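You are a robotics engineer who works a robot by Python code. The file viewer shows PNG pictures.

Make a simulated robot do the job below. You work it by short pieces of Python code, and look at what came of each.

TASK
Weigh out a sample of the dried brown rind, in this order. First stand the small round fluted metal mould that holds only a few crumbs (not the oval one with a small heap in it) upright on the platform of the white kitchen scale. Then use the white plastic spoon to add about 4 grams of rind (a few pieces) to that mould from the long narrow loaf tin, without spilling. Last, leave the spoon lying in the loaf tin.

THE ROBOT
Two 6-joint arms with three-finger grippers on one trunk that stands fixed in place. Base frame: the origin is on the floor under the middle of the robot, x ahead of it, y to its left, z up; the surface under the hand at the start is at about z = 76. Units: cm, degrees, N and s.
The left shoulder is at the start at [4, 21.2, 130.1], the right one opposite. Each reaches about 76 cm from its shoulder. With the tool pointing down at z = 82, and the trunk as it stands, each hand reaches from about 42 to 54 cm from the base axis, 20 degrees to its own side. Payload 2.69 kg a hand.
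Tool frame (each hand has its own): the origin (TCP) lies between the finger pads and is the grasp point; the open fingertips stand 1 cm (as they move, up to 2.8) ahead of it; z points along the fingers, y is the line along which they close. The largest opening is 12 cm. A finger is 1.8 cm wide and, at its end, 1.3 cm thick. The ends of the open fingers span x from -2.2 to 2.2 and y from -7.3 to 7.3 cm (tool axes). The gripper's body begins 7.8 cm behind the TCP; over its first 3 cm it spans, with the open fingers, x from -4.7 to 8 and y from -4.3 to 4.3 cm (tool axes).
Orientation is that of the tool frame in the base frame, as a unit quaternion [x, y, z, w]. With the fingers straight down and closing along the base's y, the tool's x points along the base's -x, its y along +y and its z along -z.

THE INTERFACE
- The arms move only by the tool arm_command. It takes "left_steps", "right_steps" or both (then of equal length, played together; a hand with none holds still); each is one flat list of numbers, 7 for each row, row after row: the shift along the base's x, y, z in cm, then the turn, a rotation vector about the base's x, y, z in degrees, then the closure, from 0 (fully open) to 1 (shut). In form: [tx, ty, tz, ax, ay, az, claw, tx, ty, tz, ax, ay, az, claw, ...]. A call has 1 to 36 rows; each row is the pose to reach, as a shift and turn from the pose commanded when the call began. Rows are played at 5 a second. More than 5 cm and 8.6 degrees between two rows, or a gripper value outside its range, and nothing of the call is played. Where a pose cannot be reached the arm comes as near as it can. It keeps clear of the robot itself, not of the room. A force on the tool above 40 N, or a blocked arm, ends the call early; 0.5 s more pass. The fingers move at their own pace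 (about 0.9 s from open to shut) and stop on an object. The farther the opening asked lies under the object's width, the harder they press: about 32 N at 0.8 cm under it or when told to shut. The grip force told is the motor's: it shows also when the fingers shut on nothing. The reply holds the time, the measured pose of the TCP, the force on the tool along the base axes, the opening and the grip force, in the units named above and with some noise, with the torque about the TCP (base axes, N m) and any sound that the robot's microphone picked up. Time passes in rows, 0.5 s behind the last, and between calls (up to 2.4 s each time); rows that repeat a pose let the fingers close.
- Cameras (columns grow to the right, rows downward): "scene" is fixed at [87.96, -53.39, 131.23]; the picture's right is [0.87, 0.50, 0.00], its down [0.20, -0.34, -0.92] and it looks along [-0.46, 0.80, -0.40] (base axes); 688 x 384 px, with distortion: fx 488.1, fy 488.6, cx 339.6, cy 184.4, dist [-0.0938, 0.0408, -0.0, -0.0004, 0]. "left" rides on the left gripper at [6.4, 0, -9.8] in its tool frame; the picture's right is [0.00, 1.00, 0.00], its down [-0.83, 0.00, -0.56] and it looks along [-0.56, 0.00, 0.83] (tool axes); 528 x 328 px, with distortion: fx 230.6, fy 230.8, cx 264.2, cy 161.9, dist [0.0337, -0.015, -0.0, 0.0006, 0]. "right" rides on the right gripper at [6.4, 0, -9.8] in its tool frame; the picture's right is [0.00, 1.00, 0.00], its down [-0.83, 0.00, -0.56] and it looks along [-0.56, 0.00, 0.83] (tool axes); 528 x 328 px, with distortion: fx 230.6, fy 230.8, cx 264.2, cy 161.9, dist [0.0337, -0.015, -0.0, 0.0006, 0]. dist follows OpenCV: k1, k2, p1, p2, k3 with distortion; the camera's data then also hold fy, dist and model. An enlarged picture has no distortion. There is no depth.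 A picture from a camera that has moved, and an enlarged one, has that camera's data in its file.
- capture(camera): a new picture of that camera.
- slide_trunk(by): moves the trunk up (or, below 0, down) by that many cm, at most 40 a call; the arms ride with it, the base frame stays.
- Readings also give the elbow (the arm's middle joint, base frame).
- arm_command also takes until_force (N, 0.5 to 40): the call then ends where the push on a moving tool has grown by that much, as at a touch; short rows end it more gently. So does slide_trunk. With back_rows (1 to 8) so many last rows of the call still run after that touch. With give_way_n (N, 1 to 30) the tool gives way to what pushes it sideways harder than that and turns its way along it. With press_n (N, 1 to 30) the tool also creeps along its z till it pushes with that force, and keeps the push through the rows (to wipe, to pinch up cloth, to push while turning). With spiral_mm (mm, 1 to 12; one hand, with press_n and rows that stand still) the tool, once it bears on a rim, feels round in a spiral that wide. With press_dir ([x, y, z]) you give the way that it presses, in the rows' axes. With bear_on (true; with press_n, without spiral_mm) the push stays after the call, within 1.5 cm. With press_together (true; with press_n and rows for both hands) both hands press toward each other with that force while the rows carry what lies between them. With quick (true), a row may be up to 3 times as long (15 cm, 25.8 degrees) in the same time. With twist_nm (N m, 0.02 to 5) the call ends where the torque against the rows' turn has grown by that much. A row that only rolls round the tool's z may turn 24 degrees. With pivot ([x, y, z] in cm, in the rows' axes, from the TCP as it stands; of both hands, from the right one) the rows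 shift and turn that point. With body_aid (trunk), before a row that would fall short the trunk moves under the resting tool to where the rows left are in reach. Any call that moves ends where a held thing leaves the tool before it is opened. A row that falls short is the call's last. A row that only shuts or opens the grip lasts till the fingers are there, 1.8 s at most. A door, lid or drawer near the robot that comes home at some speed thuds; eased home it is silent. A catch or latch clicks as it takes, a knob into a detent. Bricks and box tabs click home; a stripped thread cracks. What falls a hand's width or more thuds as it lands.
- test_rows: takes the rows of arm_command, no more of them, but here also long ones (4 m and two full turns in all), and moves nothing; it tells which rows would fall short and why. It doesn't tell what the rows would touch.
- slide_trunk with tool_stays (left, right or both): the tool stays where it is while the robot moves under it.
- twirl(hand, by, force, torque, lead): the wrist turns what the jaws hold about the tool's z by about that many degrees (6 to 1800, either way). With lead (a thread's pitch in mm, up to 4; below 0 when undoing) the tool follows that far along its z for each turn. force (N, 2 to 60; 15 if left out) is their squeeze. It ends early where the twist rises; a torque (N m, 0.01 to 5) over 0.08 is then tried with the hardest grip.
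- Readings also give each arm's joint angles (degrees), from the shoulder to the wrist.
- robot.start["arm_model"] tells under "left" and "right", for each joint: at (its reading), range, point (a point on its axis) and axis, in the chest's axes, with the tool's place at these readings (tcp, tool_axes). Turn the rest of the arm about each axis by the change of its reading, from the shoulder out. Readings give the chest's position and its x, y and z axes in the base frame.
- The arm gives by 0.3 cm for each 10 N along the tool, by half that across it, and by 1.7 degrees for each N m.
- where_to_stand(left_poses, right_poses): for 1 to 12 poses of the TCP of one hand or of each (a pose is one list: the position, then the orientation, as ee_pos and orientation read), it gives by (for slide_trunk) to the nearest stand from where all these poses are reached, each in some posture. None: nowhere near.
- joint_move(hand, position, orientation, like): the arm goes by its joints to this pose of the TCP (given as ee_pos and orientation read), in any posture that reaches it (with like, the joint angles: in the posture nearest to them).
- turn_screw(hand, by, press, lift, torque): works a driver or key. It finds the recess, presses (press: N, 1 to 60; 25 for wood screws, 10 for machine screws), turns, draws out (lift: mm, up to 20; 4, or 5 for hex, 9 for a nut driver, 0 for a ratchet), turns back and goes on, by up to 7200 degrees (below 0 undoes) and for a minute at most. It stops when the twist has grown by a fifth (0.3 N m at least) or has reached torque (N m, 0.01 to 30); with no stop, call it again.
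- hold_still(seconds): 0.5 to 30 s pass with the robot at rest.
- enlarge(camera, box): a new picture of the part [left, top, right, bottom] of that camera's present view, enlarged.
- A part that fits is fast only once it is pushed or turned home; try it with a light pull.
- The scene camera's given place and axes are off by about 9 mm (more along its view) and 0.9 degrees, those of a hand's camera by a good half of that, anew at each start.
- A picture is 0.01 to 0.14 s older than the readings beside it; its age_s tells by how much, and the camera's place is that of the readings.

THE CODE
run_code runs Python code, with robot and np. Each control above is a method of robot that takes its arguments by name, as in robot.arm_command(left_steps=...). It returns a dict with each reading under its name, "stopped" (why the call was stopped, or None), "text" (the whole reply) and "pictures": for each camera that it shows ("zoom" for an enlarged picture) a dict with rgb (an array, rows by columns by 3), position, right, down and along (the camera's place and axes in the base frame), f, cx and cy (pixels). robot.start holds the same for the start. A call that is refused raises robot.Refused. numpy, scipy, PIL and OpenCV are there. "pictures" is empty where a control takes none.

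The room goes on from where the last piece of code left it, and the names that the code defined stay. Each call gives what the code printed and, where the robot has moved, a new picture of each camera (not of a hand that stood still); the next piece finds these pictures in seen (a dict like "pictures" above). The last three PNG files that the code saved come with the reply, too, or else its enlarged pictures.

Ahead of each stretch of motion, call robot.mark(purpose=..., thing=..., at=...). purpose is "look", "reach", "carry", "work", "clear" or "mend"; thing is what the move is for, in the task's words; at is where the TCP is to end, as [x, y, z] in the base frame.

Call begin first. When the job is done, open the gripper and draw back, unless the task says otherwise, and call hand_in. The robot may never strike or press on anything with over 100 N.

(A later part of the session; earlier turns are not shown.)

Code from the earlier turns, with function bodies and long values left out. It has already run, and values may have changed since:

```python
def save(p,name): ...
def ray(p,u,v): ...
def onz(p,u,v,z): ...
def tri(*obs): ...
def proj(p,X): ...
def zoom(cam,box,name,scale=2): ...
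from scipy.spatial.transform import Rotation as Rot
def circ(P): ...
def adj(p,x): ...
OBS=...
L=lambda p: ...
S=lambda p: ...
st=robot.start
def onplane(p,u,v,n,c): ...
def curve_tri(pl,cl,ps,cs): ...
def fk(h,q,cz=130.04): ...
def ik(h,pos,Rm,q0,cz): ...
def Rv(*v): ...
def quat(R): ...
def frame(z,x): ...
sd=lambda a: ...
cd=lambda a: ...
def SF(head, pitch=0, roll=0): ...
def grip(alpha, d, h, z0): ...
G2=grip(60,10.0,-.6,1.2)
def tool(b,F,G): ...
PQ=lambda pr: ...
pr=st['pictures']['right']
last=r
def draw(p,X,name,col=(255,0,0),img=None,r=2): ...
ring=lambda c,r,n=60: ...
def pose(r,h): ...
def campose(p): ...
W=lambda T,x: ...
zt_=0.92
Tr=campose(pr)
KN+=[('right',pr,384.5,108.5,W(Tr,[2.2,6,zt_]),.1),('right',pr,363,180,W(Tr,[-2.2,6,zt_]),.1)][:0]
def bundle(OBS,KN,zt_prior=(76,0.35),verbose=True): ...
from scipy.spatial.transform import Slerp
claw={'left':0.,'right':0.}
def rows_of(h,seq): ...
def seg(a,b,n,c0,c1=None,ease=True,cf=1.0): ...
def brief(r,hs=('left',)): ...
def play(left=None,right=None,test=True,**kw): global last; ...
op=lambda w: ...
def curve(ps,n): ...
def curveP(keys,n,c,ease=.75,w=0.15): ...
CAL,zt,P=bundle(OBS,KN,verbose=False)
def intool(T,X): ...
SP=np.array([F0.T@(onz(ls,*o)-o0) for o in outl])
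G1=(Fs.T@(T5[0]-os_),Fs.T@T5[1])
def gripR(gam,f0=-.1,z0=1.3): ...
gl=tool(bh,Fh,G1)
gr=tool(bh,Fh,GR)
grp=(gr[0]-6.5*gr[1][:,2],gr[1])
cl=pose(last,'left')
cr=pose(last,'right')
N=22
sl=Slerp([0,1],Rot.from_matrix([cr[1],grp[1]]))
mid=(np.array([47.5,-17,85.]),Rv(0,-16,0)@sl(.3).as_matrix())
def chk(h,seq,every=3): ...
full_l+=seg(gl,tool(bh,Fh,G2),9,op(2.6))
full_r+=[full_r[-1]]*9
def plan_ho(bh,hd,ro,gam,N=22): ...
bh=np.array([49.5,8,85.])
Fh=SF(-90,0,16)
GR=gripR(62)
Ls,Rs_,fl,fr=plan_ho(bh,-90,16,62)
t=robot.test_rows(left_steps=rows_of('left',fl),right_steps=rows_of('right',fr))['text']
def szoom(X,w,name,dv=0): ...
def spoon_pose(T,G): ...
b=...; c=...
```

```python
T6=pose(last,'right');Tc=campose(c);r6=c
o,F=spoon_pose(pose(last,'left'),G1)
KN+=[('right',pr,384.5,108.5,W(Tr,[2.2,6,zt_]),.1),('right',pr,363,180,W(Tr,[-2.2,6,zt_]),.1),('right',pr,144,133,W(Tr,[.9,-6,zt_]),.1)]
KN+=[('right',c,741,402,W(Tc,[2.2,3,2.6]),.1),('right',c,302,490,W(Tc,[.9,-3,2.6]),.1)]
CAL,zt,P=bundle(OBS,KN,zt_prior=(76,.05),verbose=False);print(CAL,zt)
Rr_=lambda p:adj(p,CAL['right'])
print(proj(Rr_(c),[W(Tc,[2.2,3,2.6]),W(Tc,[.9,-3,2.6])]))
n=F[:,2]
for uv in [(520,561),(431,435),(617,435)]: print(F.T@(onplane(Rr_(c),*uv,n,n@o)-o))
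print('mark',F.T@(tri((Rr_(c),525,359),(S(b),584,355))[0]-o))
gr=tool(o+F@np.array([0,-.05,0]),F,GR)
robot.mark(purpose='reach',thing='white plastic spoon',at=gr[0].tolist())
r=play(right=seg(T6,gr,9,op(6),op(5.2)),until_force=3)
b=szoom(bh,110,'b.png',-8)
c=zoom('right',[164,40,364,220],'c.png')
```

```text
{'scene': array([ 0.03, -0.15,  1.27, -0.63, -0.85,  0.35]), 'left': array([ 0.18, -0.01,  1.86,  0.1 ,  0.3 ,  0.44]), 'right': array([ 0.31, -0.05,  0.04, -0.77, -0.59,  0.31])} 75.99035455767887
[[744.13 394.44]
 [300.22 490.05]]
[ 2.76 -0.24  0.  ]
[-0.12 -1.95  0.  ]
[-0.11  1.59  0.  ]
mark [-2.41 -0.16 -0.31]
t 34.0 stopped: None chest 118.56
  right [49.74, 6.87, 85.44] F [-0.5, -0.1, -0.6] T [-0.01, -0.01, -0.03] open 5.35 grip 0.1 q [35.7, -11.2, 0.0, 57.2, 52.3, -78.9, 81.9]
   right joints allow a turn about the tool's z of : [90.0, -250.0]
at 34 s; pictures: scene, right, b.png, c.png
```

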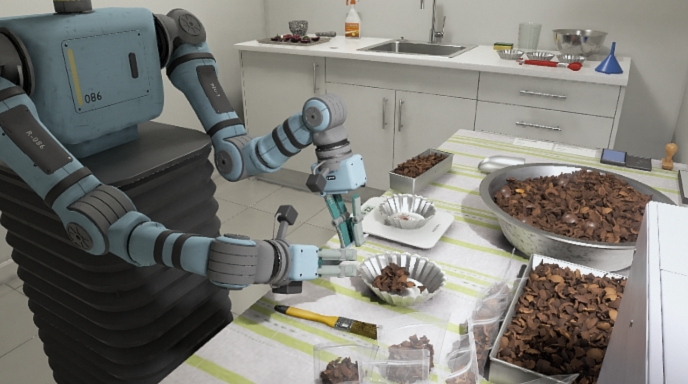

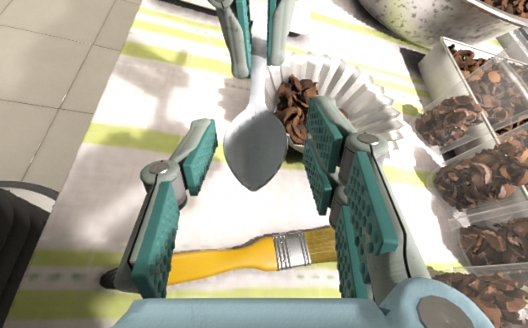

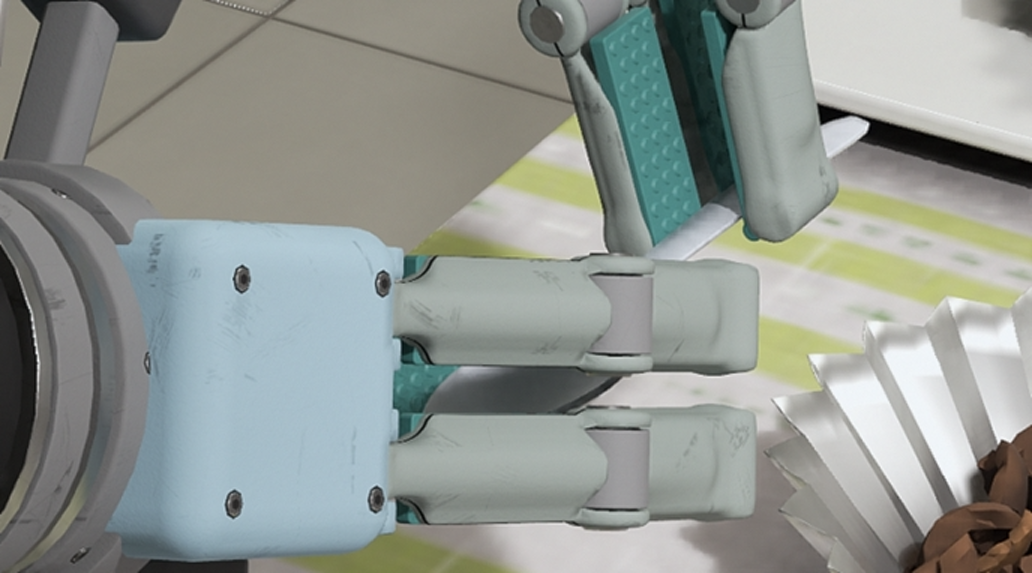

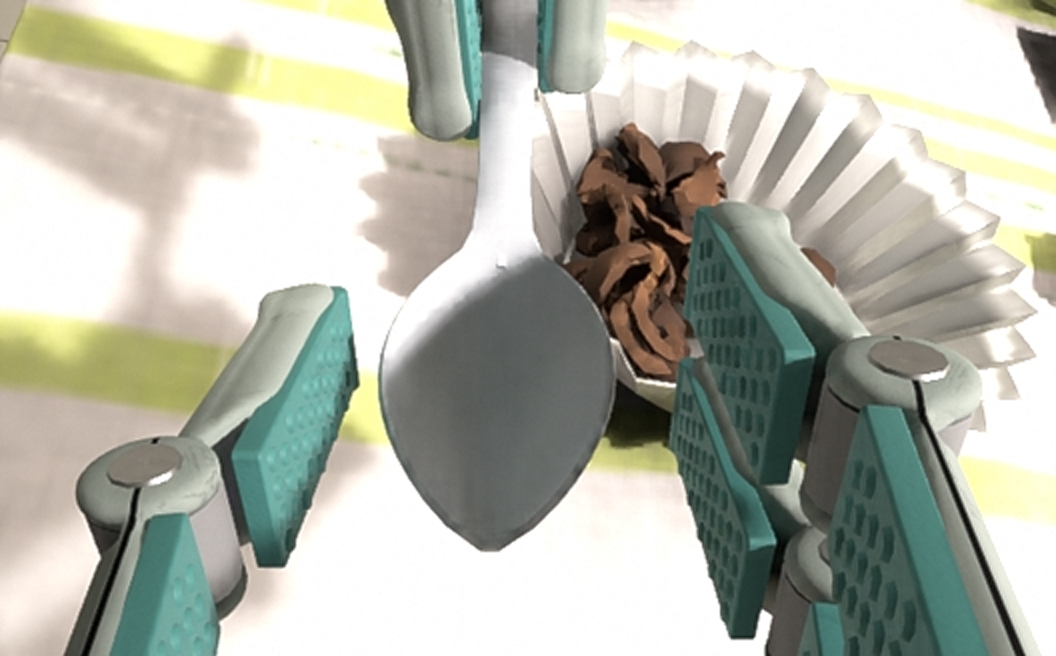

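```python
T7=pose(last,'right');Tc=campose(c)
for nm,a_,b_ in [('tip',(520,561),(489,551)),('L',(431,438),(380,378)),('R',(617,438),(614,378)),('mark',(525,359),(501,264))]:
    X,e=tri((Rr_(r6),*a_),(Rr_(c),*b_));print(nm,intool(Tc,X),e,intool(Tc,onplane(Rr_(c),*b_,n,n@o)))
p=T7[0]+T7[1]@np.array([0,-.28,0])
r=play(right=[(T7[0]+(p-T7[0])*.6,T7[1],op(5)),(p,T7[1],op(4.5)),(p,T7[1],op(4.0)),(p,T7[1],op(3.15)),(p,T7[1],op(3.15)),(p,T7[1],op(3.15))])
brief(r)
b=szoom(bh,110,'b.png',-8)
c=zoom('right',[164,40,364,220],'c.png')
```

```text
tip [-1.65 -0.4  -0.67] [0.0, 0.0] [-1.35 -0.37 -1.01]
L [-0.27 -2.17  1.84] [0.01, 0.01] [-0.03 -2.09  1.43]
R [-0.26  1.48  1.79] [0.02, 0.02] [-0.05  1.46  1.42]
mark [ 0.39 -0.35  4.82] [0.0, 0.0] [ 1.   -0.29  3.35]
t 36.1 stopped: None chest 118.56
  right [49.39, 6.95, 85.27] F [0.5, 0.0, -0.4] T [0.02, 0.02, -0.05] open 3.47 grip 9.1 q [34.7, -11.5, 0.0, 58.5, 51.9, -79.0, 82.3]
   left_mean force : [-0.56, -0.25, 0.0]
   right_mean force : [0.58, 0.39, 0.03]
   right joints allow a turn about the tool's z of : [90.0, -250.0]
t 36.1 stopped: None chest 118.56
  left [49.11, 15.94, 86.71] F [-0.3, 0.3, 0.0] T [-0.03, 0.02, -0.04] open 1.12 grip 16.5 q [33.2, -7.7, 0.0, 93.8, -4.5, -110.9, 91.2]
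   left_mean force : [-0.56, -0.25, 0.0]
   right_mean force : [0.58, 0.39, 0.03]
   right joints allow a turn about the tool's z of : [90.0, -250.0]
at 36 s; pictures: scene, right, b.png, c.png
```

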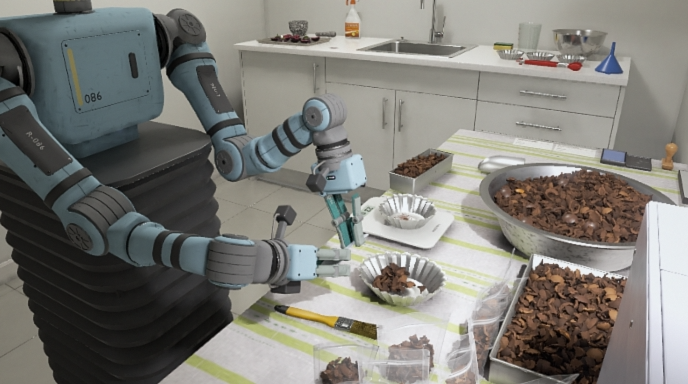

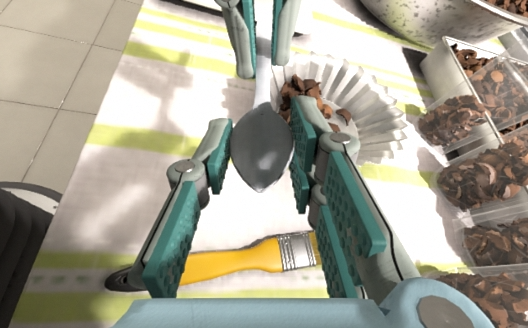

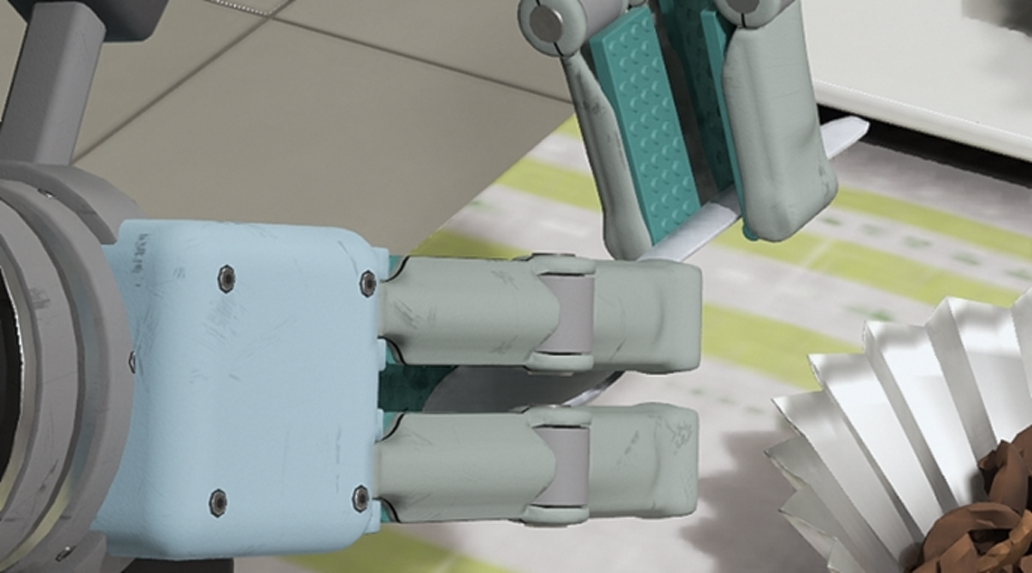

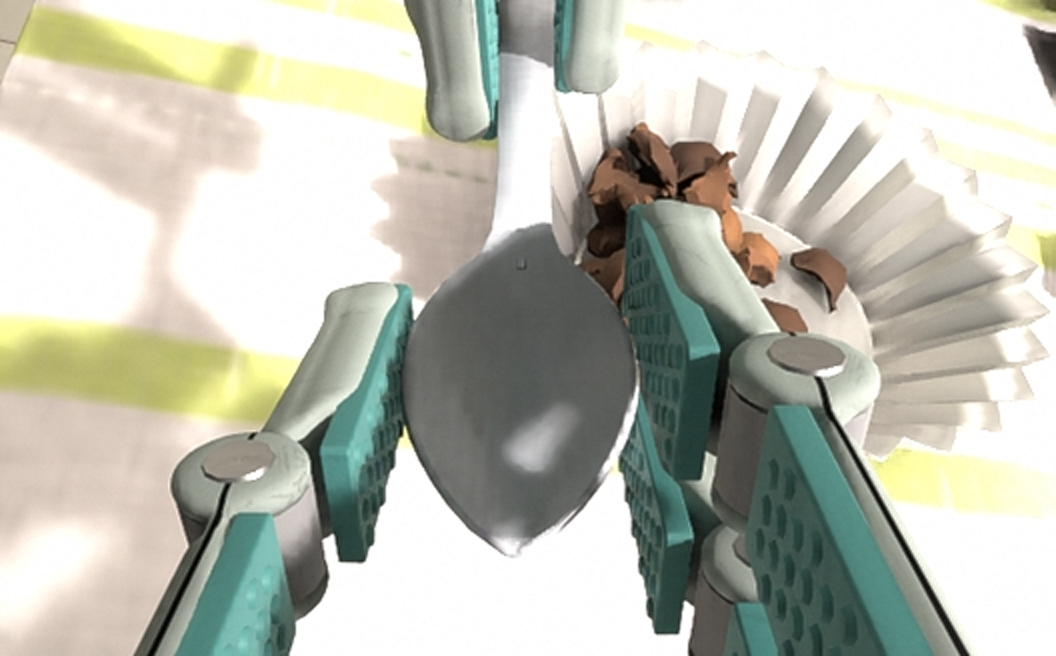

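```python
G2=grip(70,10.0,-.55,1.0)
o,F=spoon_pose(pose(last,'left'),G1);g2=tool(o,F,G2);cur=pose(last,'left')
sq=seg(cur,g2,14,op(2.8));chk('left',sq,4);print(robot.test_rows(left_steps=rows_of('left',sq))['text'])
robot.mark(purpose='reach',thing='white plastic spoon',at=g2[0].tolist())
r=play(left=[(cur[0],cur[1],op(1.6)),(cur[0],cur[1],op(2.8))])
b=szoom(bh,110,'b.png',-8)
c=zoom('right',[164,0,364,200],'c.png')
```

```text
left 0 [49.14 16.07 86.62] [  33.   -5.    0.   94.    1. -110.   92.] 0.0 [22. 19. 96.]
left 4 [49.3  16.93 86.  ] [  32.    9.    0.   88.   34. -103.   96.] 0.0 [22. 26. 96.]
left 8 [49.51 18.01 85.23] [ 34.  19.   0.  67.  66. -93.  82.] 0.0 [22. 31. 97.]
left 12 [49.68 18.87 84.62] [ 53.  20.   0.  12.  77. -94.  47.] 0.01 [ 28.  31. 104.]
left 13 [49.7  19.   84.52] [ 53.  20.   0.  12.  79. -94.  46.] 0.6 [ 28.  31. 104.]
max step [0.34 5.95]
every row is in reach
t 37.1 stopped: None chest 118.56
  left [49.14, 15.87, 86.84] F [-0.1, -1.0, 0.3] T [0.02, -0.01, 0.0] open 2.78 grip 0.0 q [33.3, -7.7, 0.0, 93.7, -4.4, -110.9, 91.2]
   left_mean force : [-0.51, -0.01, -0.05]
   right_mean force : [0.19, 0.08, -0.02]
   left joints allow a turn about the tool's z of : [260.0, -80.0]
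at 37 s; pictures: scene, left, b.png, c.png
```

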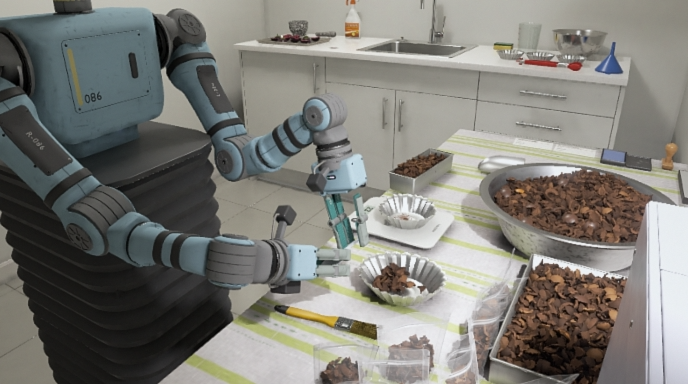

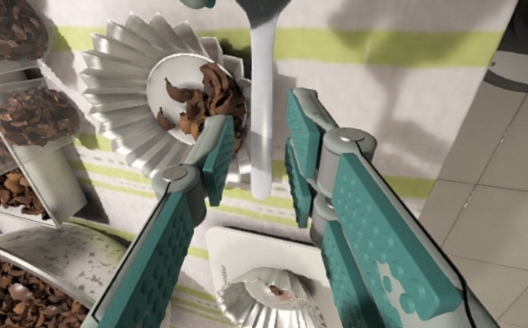

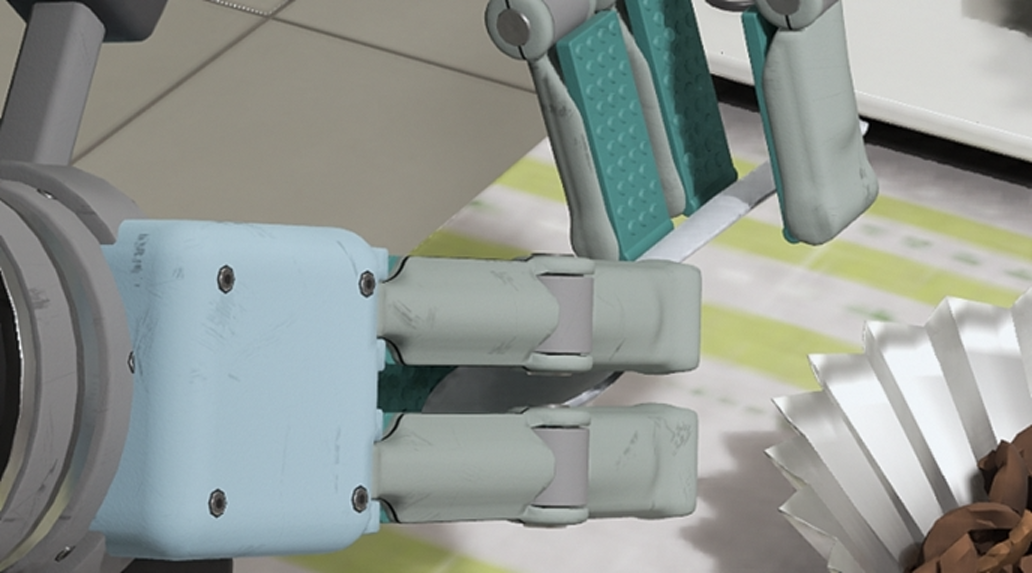

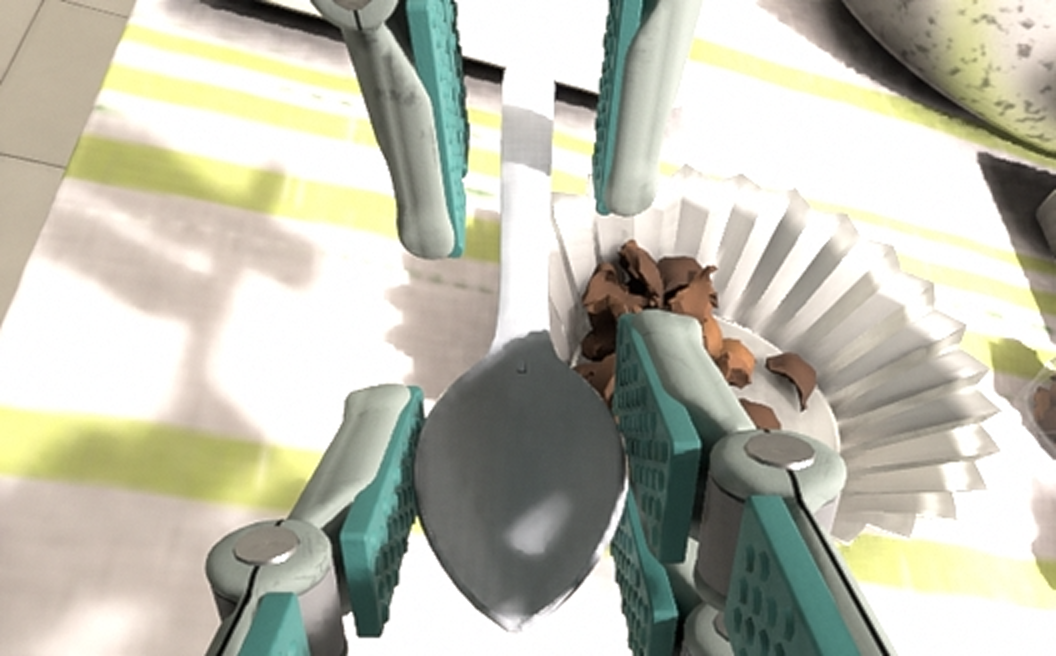

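```python
TRh=pose(last,'right');cur=pose(last,'left')
GRa=(F.T@(TRh[0]-o),F.T@TRh[1]);G1a=(F.T@(cur[0]-o),F.T@cur[1])
o2=np.array([47.5,6.5,86.]);F2=Rv(0,-16,0)@SF(-90,14,0)
sp=seg((o,F),(o2,F2),14,0);gs=seg(G1a,G2,14,0)
Ls=[tool(s[0],s[1],g[:2])+(op(2.8),) for s,g in zip(sp,gs)]
Rs_=[tool(s[0],s[1],GRa)+(claw['right'],) for s in sp]
chk('left',Ls,5);chk('right',Rs_,7)
robot.mark(purpose='reach',thing='white plastic spoon',at=Ls[-1][0].tolist())
r=play(left=Ls,right=Rs_)
o,F=spoon_pose(pose(last,'right'),GRa)
b=szoom(o-F[:,0]*7,100,'b.png',0);draw(S(b),o+SP@F.T,'b.png')
c=zoom('left',[164,0,364,220],'c.png');draw(L(c),o+SP@F.T,'c.png')
a=zoom('right',[184,0,344,120],'a.png');draw(Rr_(a),o+SP@F.T,'a.png');
```

```text
left 0 [49.05 15.92 86.87] [  33.   -6.    0.   94.   -0. -111.   92.] 0.0 [22. 18. 96.]
left 5 [48.24 16.35 87.28] [  31.    8.    0.   93.   35. -106.   99.] 0.0 [21. 25. 95.]
left 10 [47.24 16.93 87.99] [ 30.  20.   0.  82.  67. -96.  93.] 0.0 [20. 31. 96.]
left 13 [46.83 17.17 88.35] [ 30.  22.   0.  75.  77. -94.  86.] 0.0 [20. 32. 96.]
max step [0.28 4.69]
right 0 [49.3   6.86 85.31] [ 35. -11.   0.  58.  53. -79.  82.] 0.0 [ 23. -16.  97.]
right 7 [48.15  5.94 85.84] [ 33.  -8.   0.  56.  64. -80.  77.] 0.0 [ 22. -17.  96.]
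right 13 [47.29  5.27 86.23] [ 33.  -6.   0.  54.  71. -81.  72.] 0.0 [ 22. -18.  96.]
max step [0.25 1.26]
t 40.2 stopped: None chest 118.56
  left [46.82, 17.24, 88.46] F [0.3, -0.2, 1.0] T [-0.01, -0.01, -0.01] open 2.78 grip 0.0 q [29.8, 22.0, 0.0, 75.4, 77.1, -94.6, 87.1]
  right [47.16, 5.3, 85.98] F [-0.4, 0.7, 0.0] T [-0.03, -0.01, 0.02] open 3.47 grip 9.5 q [32.8, -6.3, 0.0, 53.4, 71.6, -81.7, 71.8]
   left joints allow a turn about the tool's z of : [260.0, -80.0]
   right joints allow a turn about the tool's z of : [100.0, -240.0]
at 40 s; pictures: scene, right, left, b.png, c.png, a.png
```

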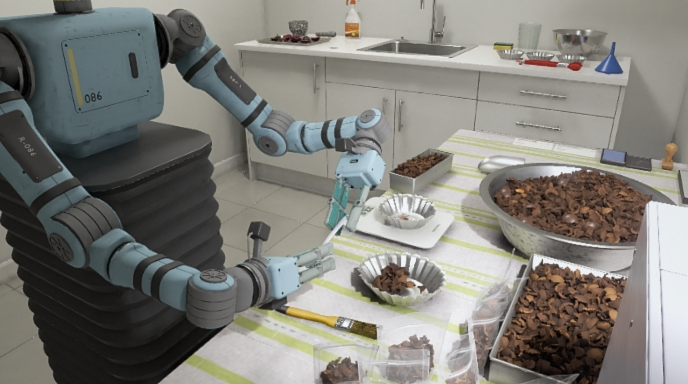

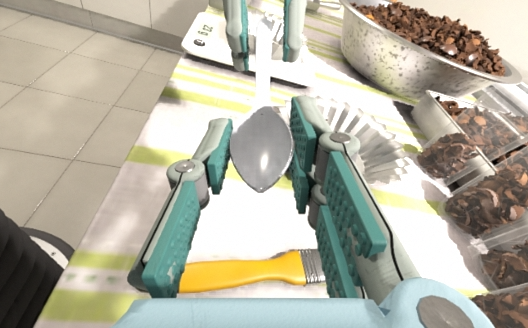

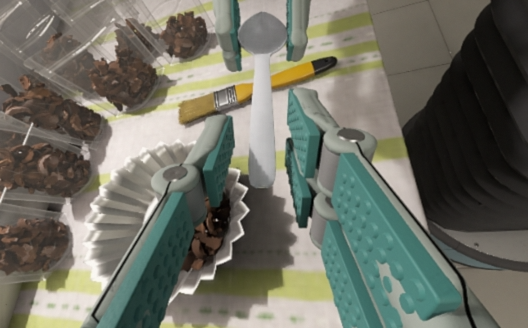

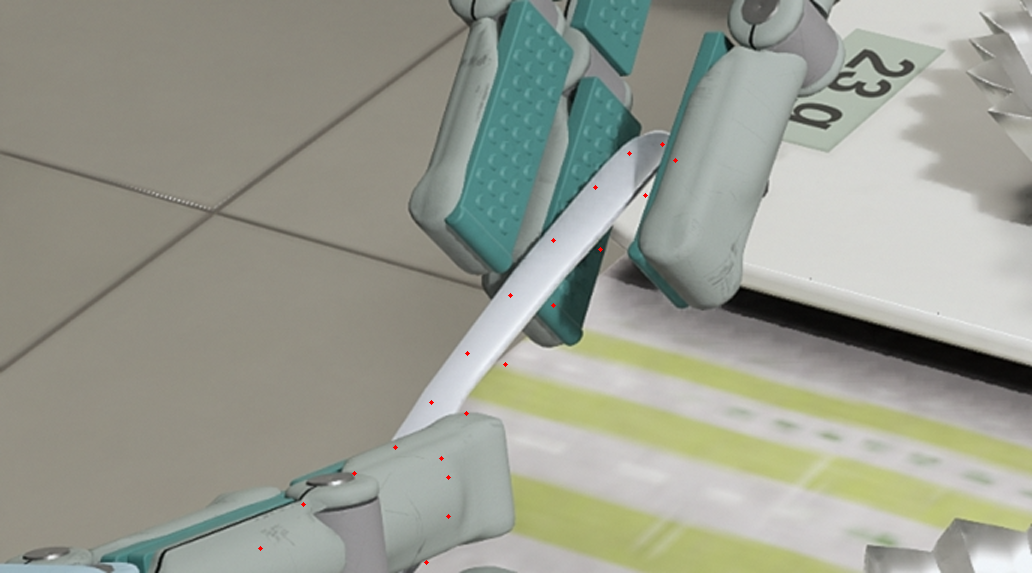

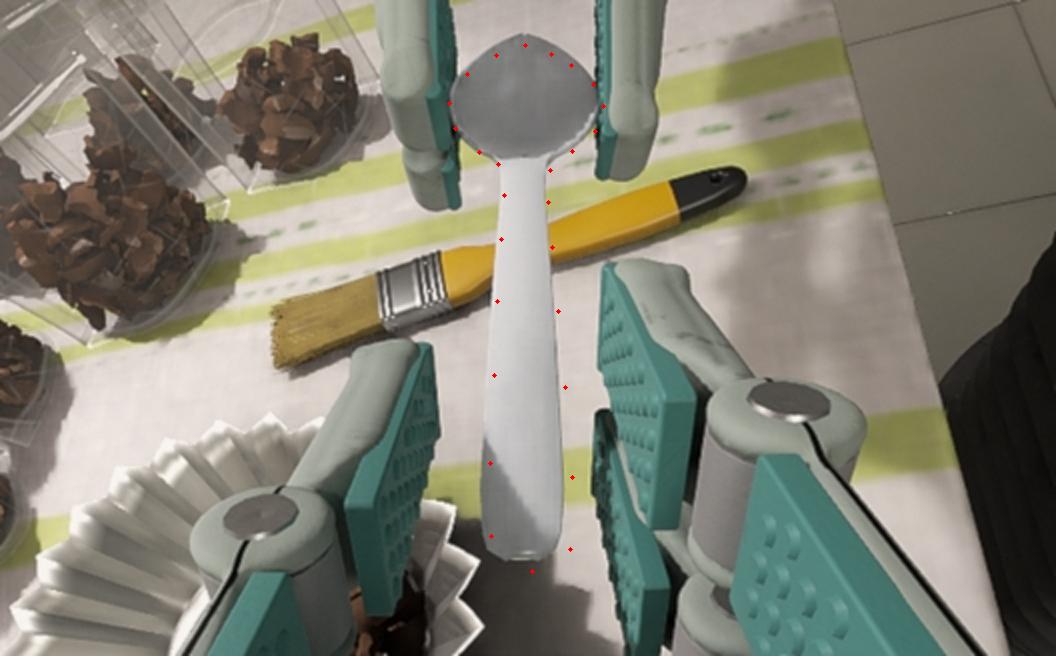

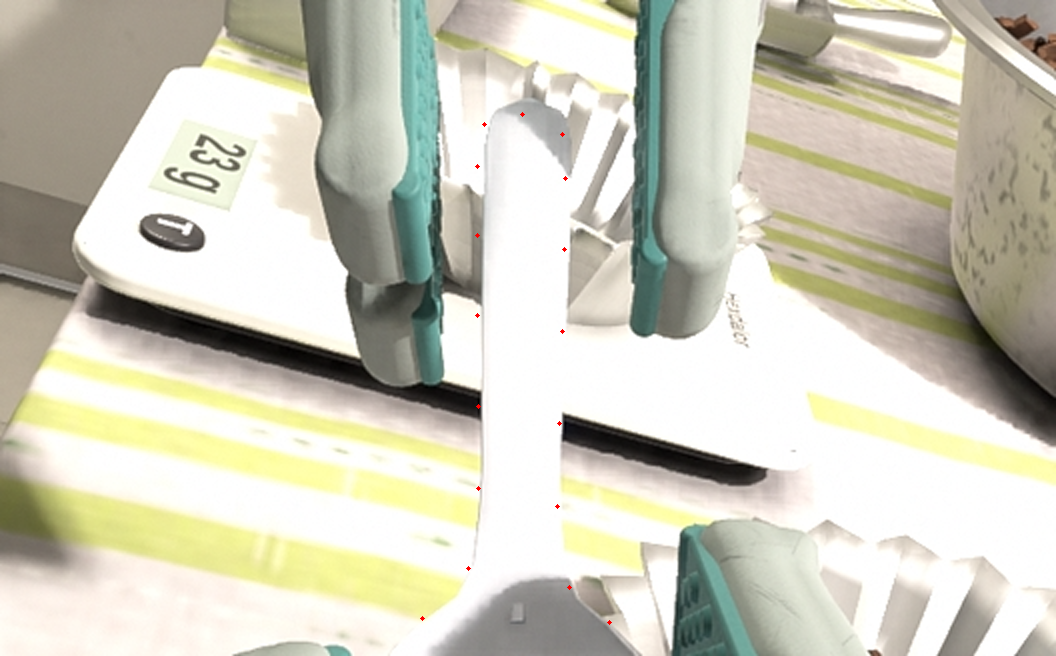

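```python
T8=pose(last,'left');Tc=campose(c)
for nm,obs in [('end',[(L(c),522,557),(Rr_(a),527,99)]),('end3',[(L(c),522,557),(Rr_(a),527,99),(S(b),660,131)]),('fing',[(L(c),603,264),(Rr_(a),425,180)]),('fing_s',[(L(c),603,264),(S(b),458,208)]),('neckL',[(L(c),547,160),(Rr_(a),474,572)])]:
    X,e=tri(*obs);print(nm,intool(T8,X),intool(Tc,X),e)
print(np.array([intool(T8,x) for x in o+SP[[0,4,7,10,11,12,13,14]]@F.T]))
```

```text
end [-0.87  0.09 -0.89] [-0.81  0.15 -0.81] [0.03, 0.03]
end3 [-0.85  0.09 -0.91] [-0.79  0.15 -0.84] [0.03, 0.05, 0.03]
fing [2.13 1.34 2.58] [2.2  1.38 2.66] [0.03, 0.03]
fing_s [2.19 1.43 2.56] [2.26 1.47 2.63] [0.08, 0.08]
neckL [2.83 0.65 7.74] [2.9  0.69 7.82] [0.0, 0.0]
[[ 4.76  0.24 13.17]
 [ 3.6   2.04 10.1 ]
 [ 2.65  0.73  7.62]
 [ 1.    0.73  3.63]
 [ 0.29  0.78  2.05]
 [-0.45  0.82  0.48]
 [-0.99  0.75 -0.58]
 [-1.15  0.2  -0.86]]
at 40 s; pictures: none, as the robot has not moved
```

```python
p=T8[0]+T8[1]@np.array([0,.08,.05])
r=play(left=[(p,T8[1],op(w)) for w in (2.1,1.55,.45,.45,.45)])
b=szoom(o-F[:,0]*7,100,'b.png',0)
c=zoom('left',[164,0,364,220],'c.png')
a=zoom('right',[184,0,344,120],'a.png')
```

```text
t 41.9 stopped: None chest 118.56
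  left [46.76, 17.07, 88.41] F [-0.6, 0.6, 0.1] T [0.09, 0.03, -0.2] open 1.2 grip 22.7 q [29.7, 21.8, 0.0, 75.5, 76.8, -94.7, 87.2]
   left_mean force : [-0.81, -0.34, 0.09]
   right_mean force : [0.78, 0.0, 0.42]
   left joints allow a turn about the tool's z of : [260.0, -80.0]
at 42 s; pictures: scene, left, b.png, c.png, a.png
```

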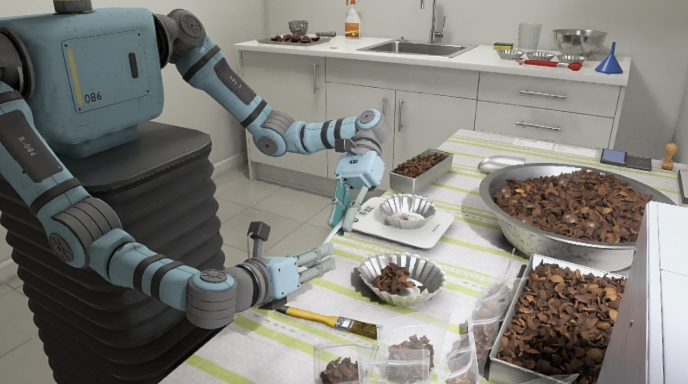

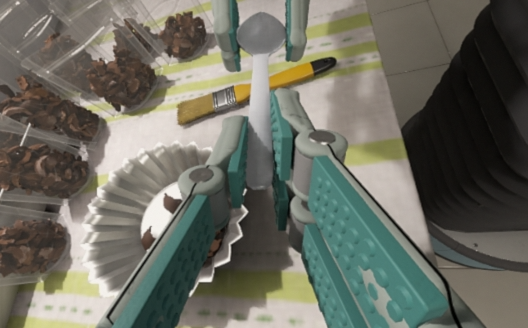

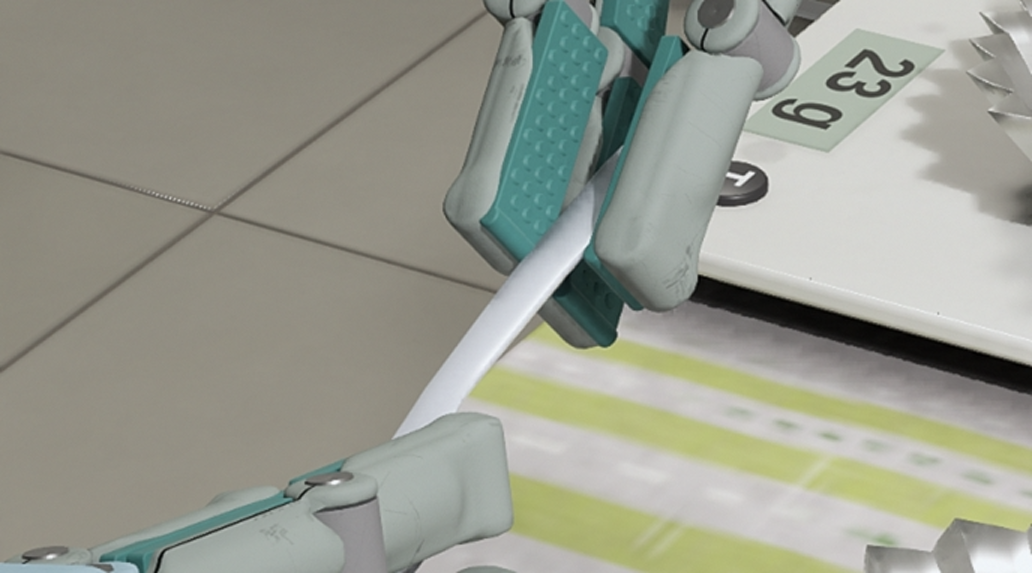

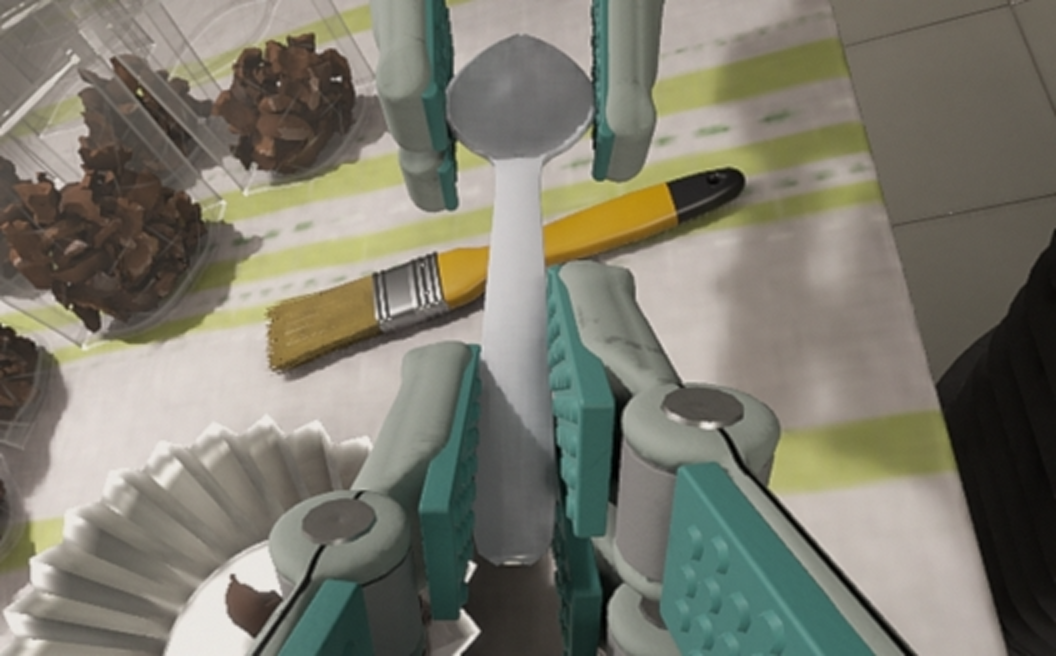

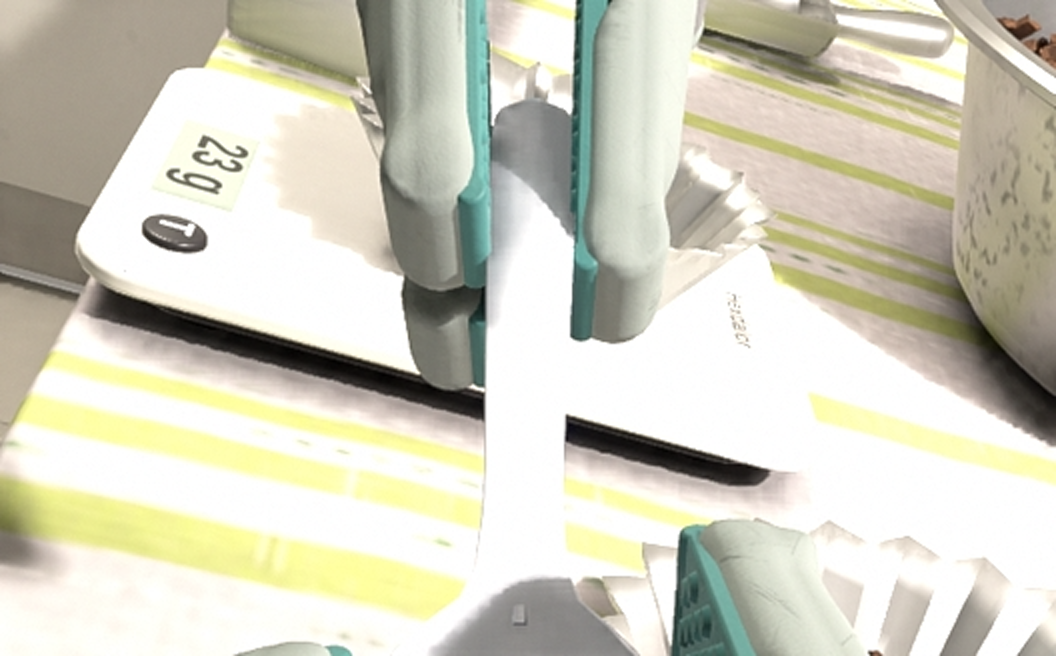

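```python
cr=pose(last,'right')
park=(np.array([44,-12,92.]),frame([0.1,1,-.1],[0,0,1]))
sq=[(cr[0],cr[1],op(4.2)),(cr[0],cr[1],op(6))]+curveP([cr,(cr[0]-6*cr[1][:,2],cr[1]),park],12,op(6))
chk('right',sq,5)
robot.mark(purpose='clear',thing='white plastic spoon',at=park[0].tolist())
r=play(right=sq)
T9=pose(last,'left');o,F=spoon_pose(T9,G2)
b=szoom(o-F[:,0]*4,80,'b.png',0);draw(S(b),o+SP@F.T,'b.png');s9=b
c=zoom('left',[204,0,324,110],'c.png');draw(L(c),o+SP@F.T,'c.png');l9=c
A_,B_,C_=P['tinA'],P['tinB'],P['tinC'];ax=(C_-A_)*[1,1,0];tinL=np.linalg.norm(ax);ax/=tinL;tin0=(A_+B_)/2;HD=np.degrees(np.arctan2(ax[1],ax[0]));lat=np.array([-ax[1],ax[0],0])
print(tin0,tinL,HD,np.linalg.norm(A_-B_))
TP=lambda s,l,z:np.r_[(tin0+ax*s+lat*l)[:2],z]
g=tool(TP(11,0,88),SF(HD,35),G2)
q0=np.array(last['left_joint angles']);q1=ik('left',g[0],g[1],[40,40,0,60,10,-90,-120],118.56);print(q1[:2]);q1=q1[0]
for t in np.linspace(0,1,9):
    p,R,pts=fk('left',q0+(q1-q0)*t,118.56);print(p,'tip',W((p,R),[4.9,0,13.2]),'cam',W((p,R),[9,0,-10]))
```

```text
right 0 [47.15  5.3  86.  ] [ 33.  -6.   0.  53.  71. -82.  71.] 0.0 [ 22. -18.  96.]
right 5 [46.83  0.16 87.21] [ 31.  -0.   0.  59.  76. -86.  75.] 0.0 [ 22. -21.  95.]
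right 10 [45.   -9.12 90.59] [ 27.  14.   0.  68.  93. -91.  89.] 0.0 [ 19. -28.  94.]
right 13 [ 44. -12.  92.] [ 24.  18.   0.  71. 101. -91.  96.] 0.0 [ 18. -30.  94.]
max step [2.11 3.54]
t 45.6 stopped: None chest 118.56
  right [43.98, -12.34, 92.34] F [0.0, 0.2, -0.2] T [0.04, 0.06, 0.0] open 5.98 grip 0.0 q [24.1, 18.9, 0.0, 71.3, 101.7, -90.7, 96.3]
   right joints allow a turn about the tool's z of : [70.0, -260.0]
[40.9  56.98 80.8 ] 23.122571820683028 83.09587300668933 7.7933847003773895
(array([  33.94,   44.91,    0.  ,   81.44,    6.17, -105.1 , -117.01]), np.float64(1.1998950593834877e-09))
[46.73 17.09 88.45] tip [47.73  3.42 85.23] cam [ 43.14  20.3  101.  ]
[47.18 21.58 86.41] tip [46.82  9.21 79.69] cam [40.02 22.74 97.74]
[47.4  26.63 85.06] tip [46.11 16.92 74.94] cam [37.72 27.26 94.38]
[47.34 32.08 84.49] tip [45.62 26.22 71.81] cam [36.41 33.62 92.19]
[46.93 37.75 84.77] tip [45.27 36.4  70.85] cam [36.09 40.96 92.06]
[46.12 43.46 85.9 ] tip [44.92 46.59 72.22] cam [36.63 48.12 94.22]
[44.89 49.01 87.88] tip [44.45 55.96 75.64] cam [37.86 54.05 98.18]
[43.22 54.21 90.64] tip [43.7  63.96 80.5 ] cam [ 39.53  58.18 102.96]
[41.13 58.88 94.1 ] tip [42.53 70.38 86.1 ] cam [ 41.33  60.51 107.46]
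at 46 s; pictures: scene, right, b.png, c.png
```

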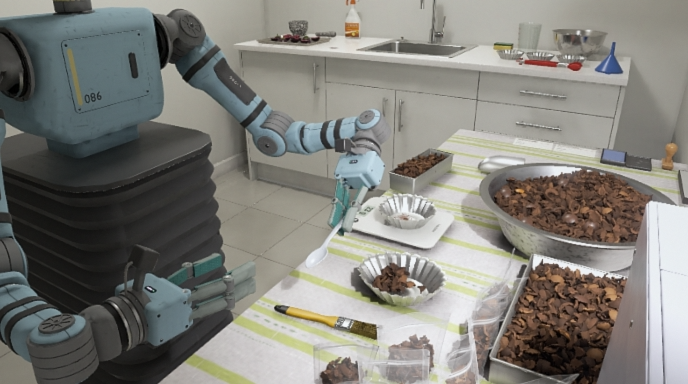

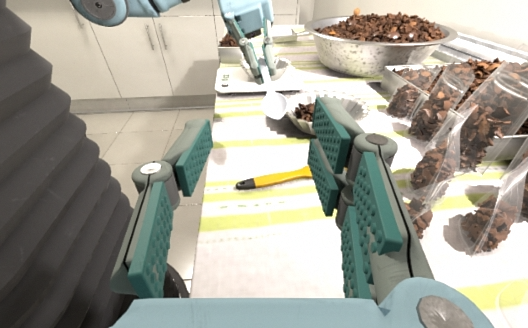

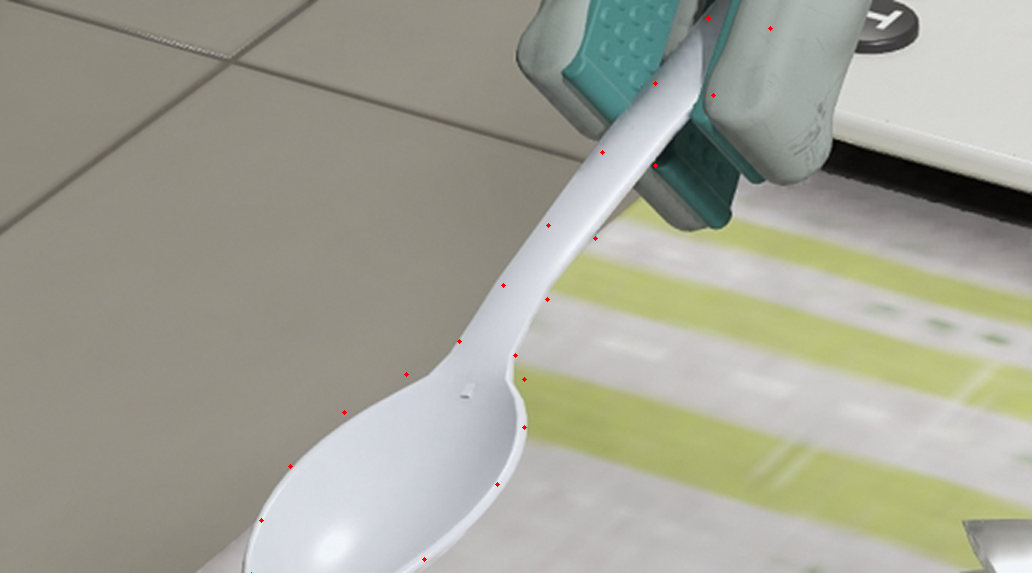

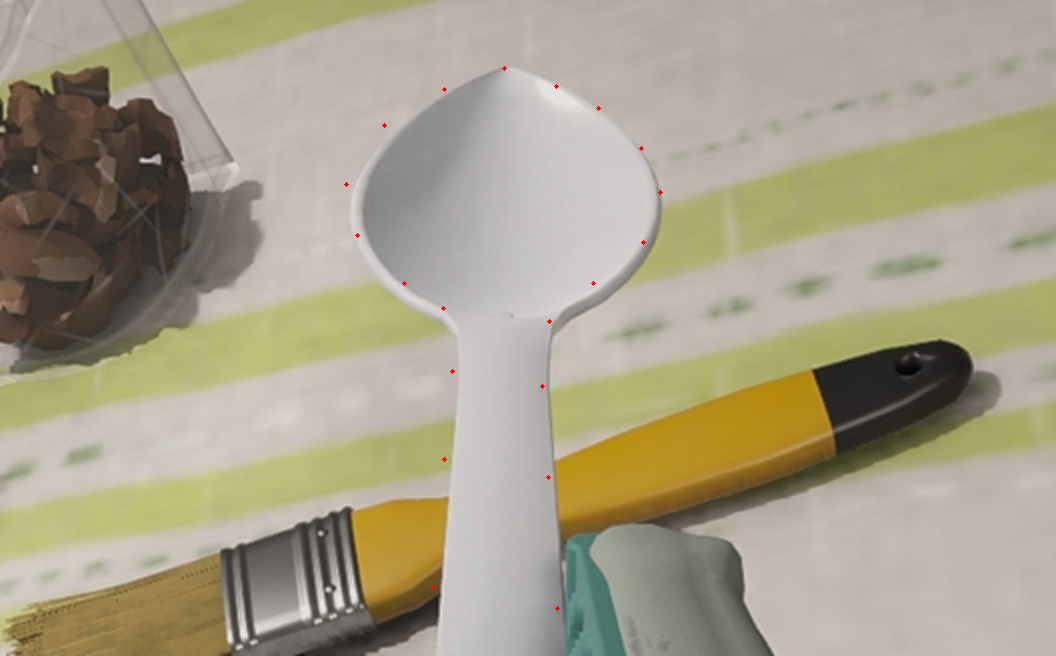

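```python
g=tool(TP(11,0,87),SF(HD,35),G2)
q1=ik('left',g[0],g[1],q1,118.56)[0]
def swing(qm,N):
    out=[];e0=T9[0]-fk('left',q0,118.56)[0]
    for i in range(1,N+1):
        t=i/N;u=.65*t+.35*t*t*(3-2*t);q=q0+(q1-q0)*u+4*u*(1-u)*(qm-(q0+q1)/2)
        p,R,_=fk('left',q,118.56);out.append((p+e0*(1-u),Rot.from_matrix(R).as_matrix(),claw['left']))
    return out
sq=swing(np.array([26,36,0,103,42,-68,-15.]),30)
for p,R,_ in sq[::3]+sq[-1:]: print(p,'tip',W((p,R),[4.9,0,13.2]),'cam',W((p,R),[9,0,-10]))
chk('left',sq,6);print(robot.test_rows(left_steps=rows_of('left',sq))['text'])
```

```text
[47.75 17.78 88.78] tip [49.05  4.28 85.  ] cam [ 42.68  20.39 100.97]
[50.66 20.39 90.6 ] tip [53.13  7.82 84.74] cam [ 41.25  21.07 100.19]
[53.1  23.46 93.28] tip [57.2  12.76 85.1 ] cam [40.64 23.02 98.36]
[54.72 26.8  96.18] tip [60.84 19.17 86.05] cam [41.28 27.07 96.53]
[55.6  30.51 98.43] tip [63.58 27.02 87.37] cam [42.61 33.2  96.17]
[55.85 34.96 99.45] tip [64.85 36.03 88.68] cam [43.6  40.31 97.91]
[55.27 40.41 99.09] tip [64.06 45.62 89.41] cam [ 43.68  46.93 101.16]
[53.33 46.57 97.64] tip [60.82 54.92 89.12] cam [ 43.17  52.13 104.49]
[49.66 52.48 95.69] tip [55.12 62.82 87.85] cam [ 42.58  55.98 106.59]
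[44.64 56.99 93.93] tip [47.69 68.3  86.12] cam [ 41.93  58.94 106.96]
[41.13 58.88 93.1 ] tip [42.53 70.38 85.1 ] cam [ 41.33  60.51 106.46]
left 0 [47.75 17.78 88.78] [ 29.  23.   0.  78.  75. -92.  83.] 0.0 [20. 32. 96.]
left 6 [53.1  23.46 93.28] [ 27.  28.   0.  92.  63. -76.  46.] 0.0 [18. 35. 97.]
left 12 [55.6  30.51 98.43] [ 26.  34.   0. 102.  47. -68.   1.] 0.0 [17. 38. 98.]
left 18 [55.27 40.41 99.09] [ 27.  39.   0. 101.  31. -72. -47.] 0.0 [ 17.  40. 100.]
left 24 [49.66 52.48 95.69] [ 30.  43.   0.  92.  16. -88. -89.] 0.0 [ 17.  41. 101.]
left 29 [41.13 58.88 93.1 ] [  33.   45.    0.   81.    6. -104. -116.] 0.0 [ 18.  42. 103.]
max step [ 2.43 10.68]
left hand would fall short: row 22 (row 22: the arm is stretched; short by 1.8 cm and 272.0 degrees; another posture of the arm reaches the last pose; with body_aid the robot looks for a place from which the rows are in reach)
at 46 s; pictures: scene
```

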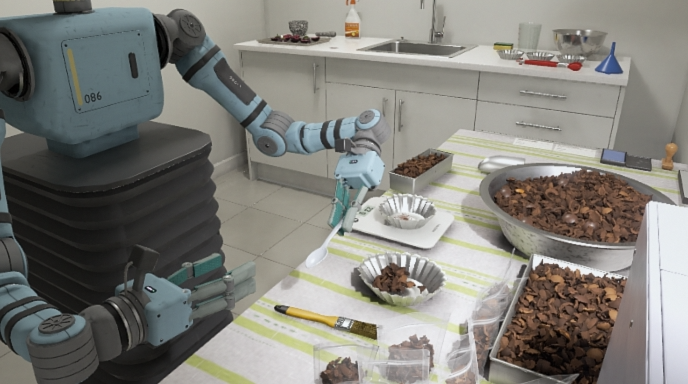

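```python
def rows_of(h,seq):
    p0,R0=pose(last,h);out=[];pv=np.zeros(3)
    for p,R,c in seq:
        v=np.degrees(Rot.from_matrix(R@R0.T).as_rotvec());n=np.linalg.norm(v)
        if n>1:
            v2=v*(1-360/n)
            if np.linalg.norm(v2-pv)<np.linalg.norm(v-pv): v=v2
        pv=v;out+=list(np.array(p)-p0)+list(v)+[c]
    return [float(x) for x in out]
fine=[T9+(claw['left'],)]+swing(np.array([28,36,0,105,42,-70,-15.]),720)
s=np.r_[0,np.cumsum([np.degrees(Rot.from_matrix(b_[1]@a_[1].T).magnitude()) for a_,b_ in zip(fine,fine[1:])])]
w=np.ones(36);w[[0,-1]]=.45;w[[1,-2]]=.8
sq=[fine[min(720,np.searchsorted(s,x))] for x in np.cumsum(w)/w.sum()*s[-1]]
chk('left',sq,12);print([round(W(x[:2],[4.9,0,13.2])[2]) for x in sq])
robot.mark(purpose='carry',thing='white plastic spoon',at=sq[-1][0].tolist())
r=play(left=sq)
lt0=dict(seen['left']) if False else r['pictures'].get('left')
c=zoom('left',[164,0,364,130],'c.png')
b=zoom('scene',[370,125,470,200],'b.png',1.5)
```

```text
left 0 [47.28 17.4  88.68] [ 29.  22.   0.  77.  76. -93.  85.] 0.0 [20. 32. 96.]
left 12 [54.84 26.3  98.09] [ 28.  31.   0. 100.  55. -72.  24.] 0.0 [18. 36. 98.]
left 24 [ 55.23  40.95 100.84] [ 29.  40.   0. 103.  29. -75. -51.] 0.0 [ 17.  40. 100.]
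left 35 [41.13 58.88 93.1 ] [  33.   45.    0.   81.    6. -104. -116.] 0.0 [ 18.  42. 103.]
max step [2.71 8.29]
[85, 85, 85, 85, 85, 86, 86, 86, 86, 87, 87, 88, 88, 88, 89, 89, 90, 90, 91, 91, 91, 91, 92, 92, 92, 91, 91, 91, 90, 90, 89, 88, 87, 86, 85, 85]
t 53.3 stopped: None chest 118.56
  left [41.13, 59.13, 93.1] F [0.9, 0.3, 0.0] T [0.0, 0.01, 0.02] open 1.09 grip 18.8 q [33.0, 44.7, 0.0, 80.5, 6.3, -103.6, -116.6]
   left joints allow a turn about the tool's z of : [50.0, -280.0]
at 53 s; pictures: scene, left, c.png, b.png
```

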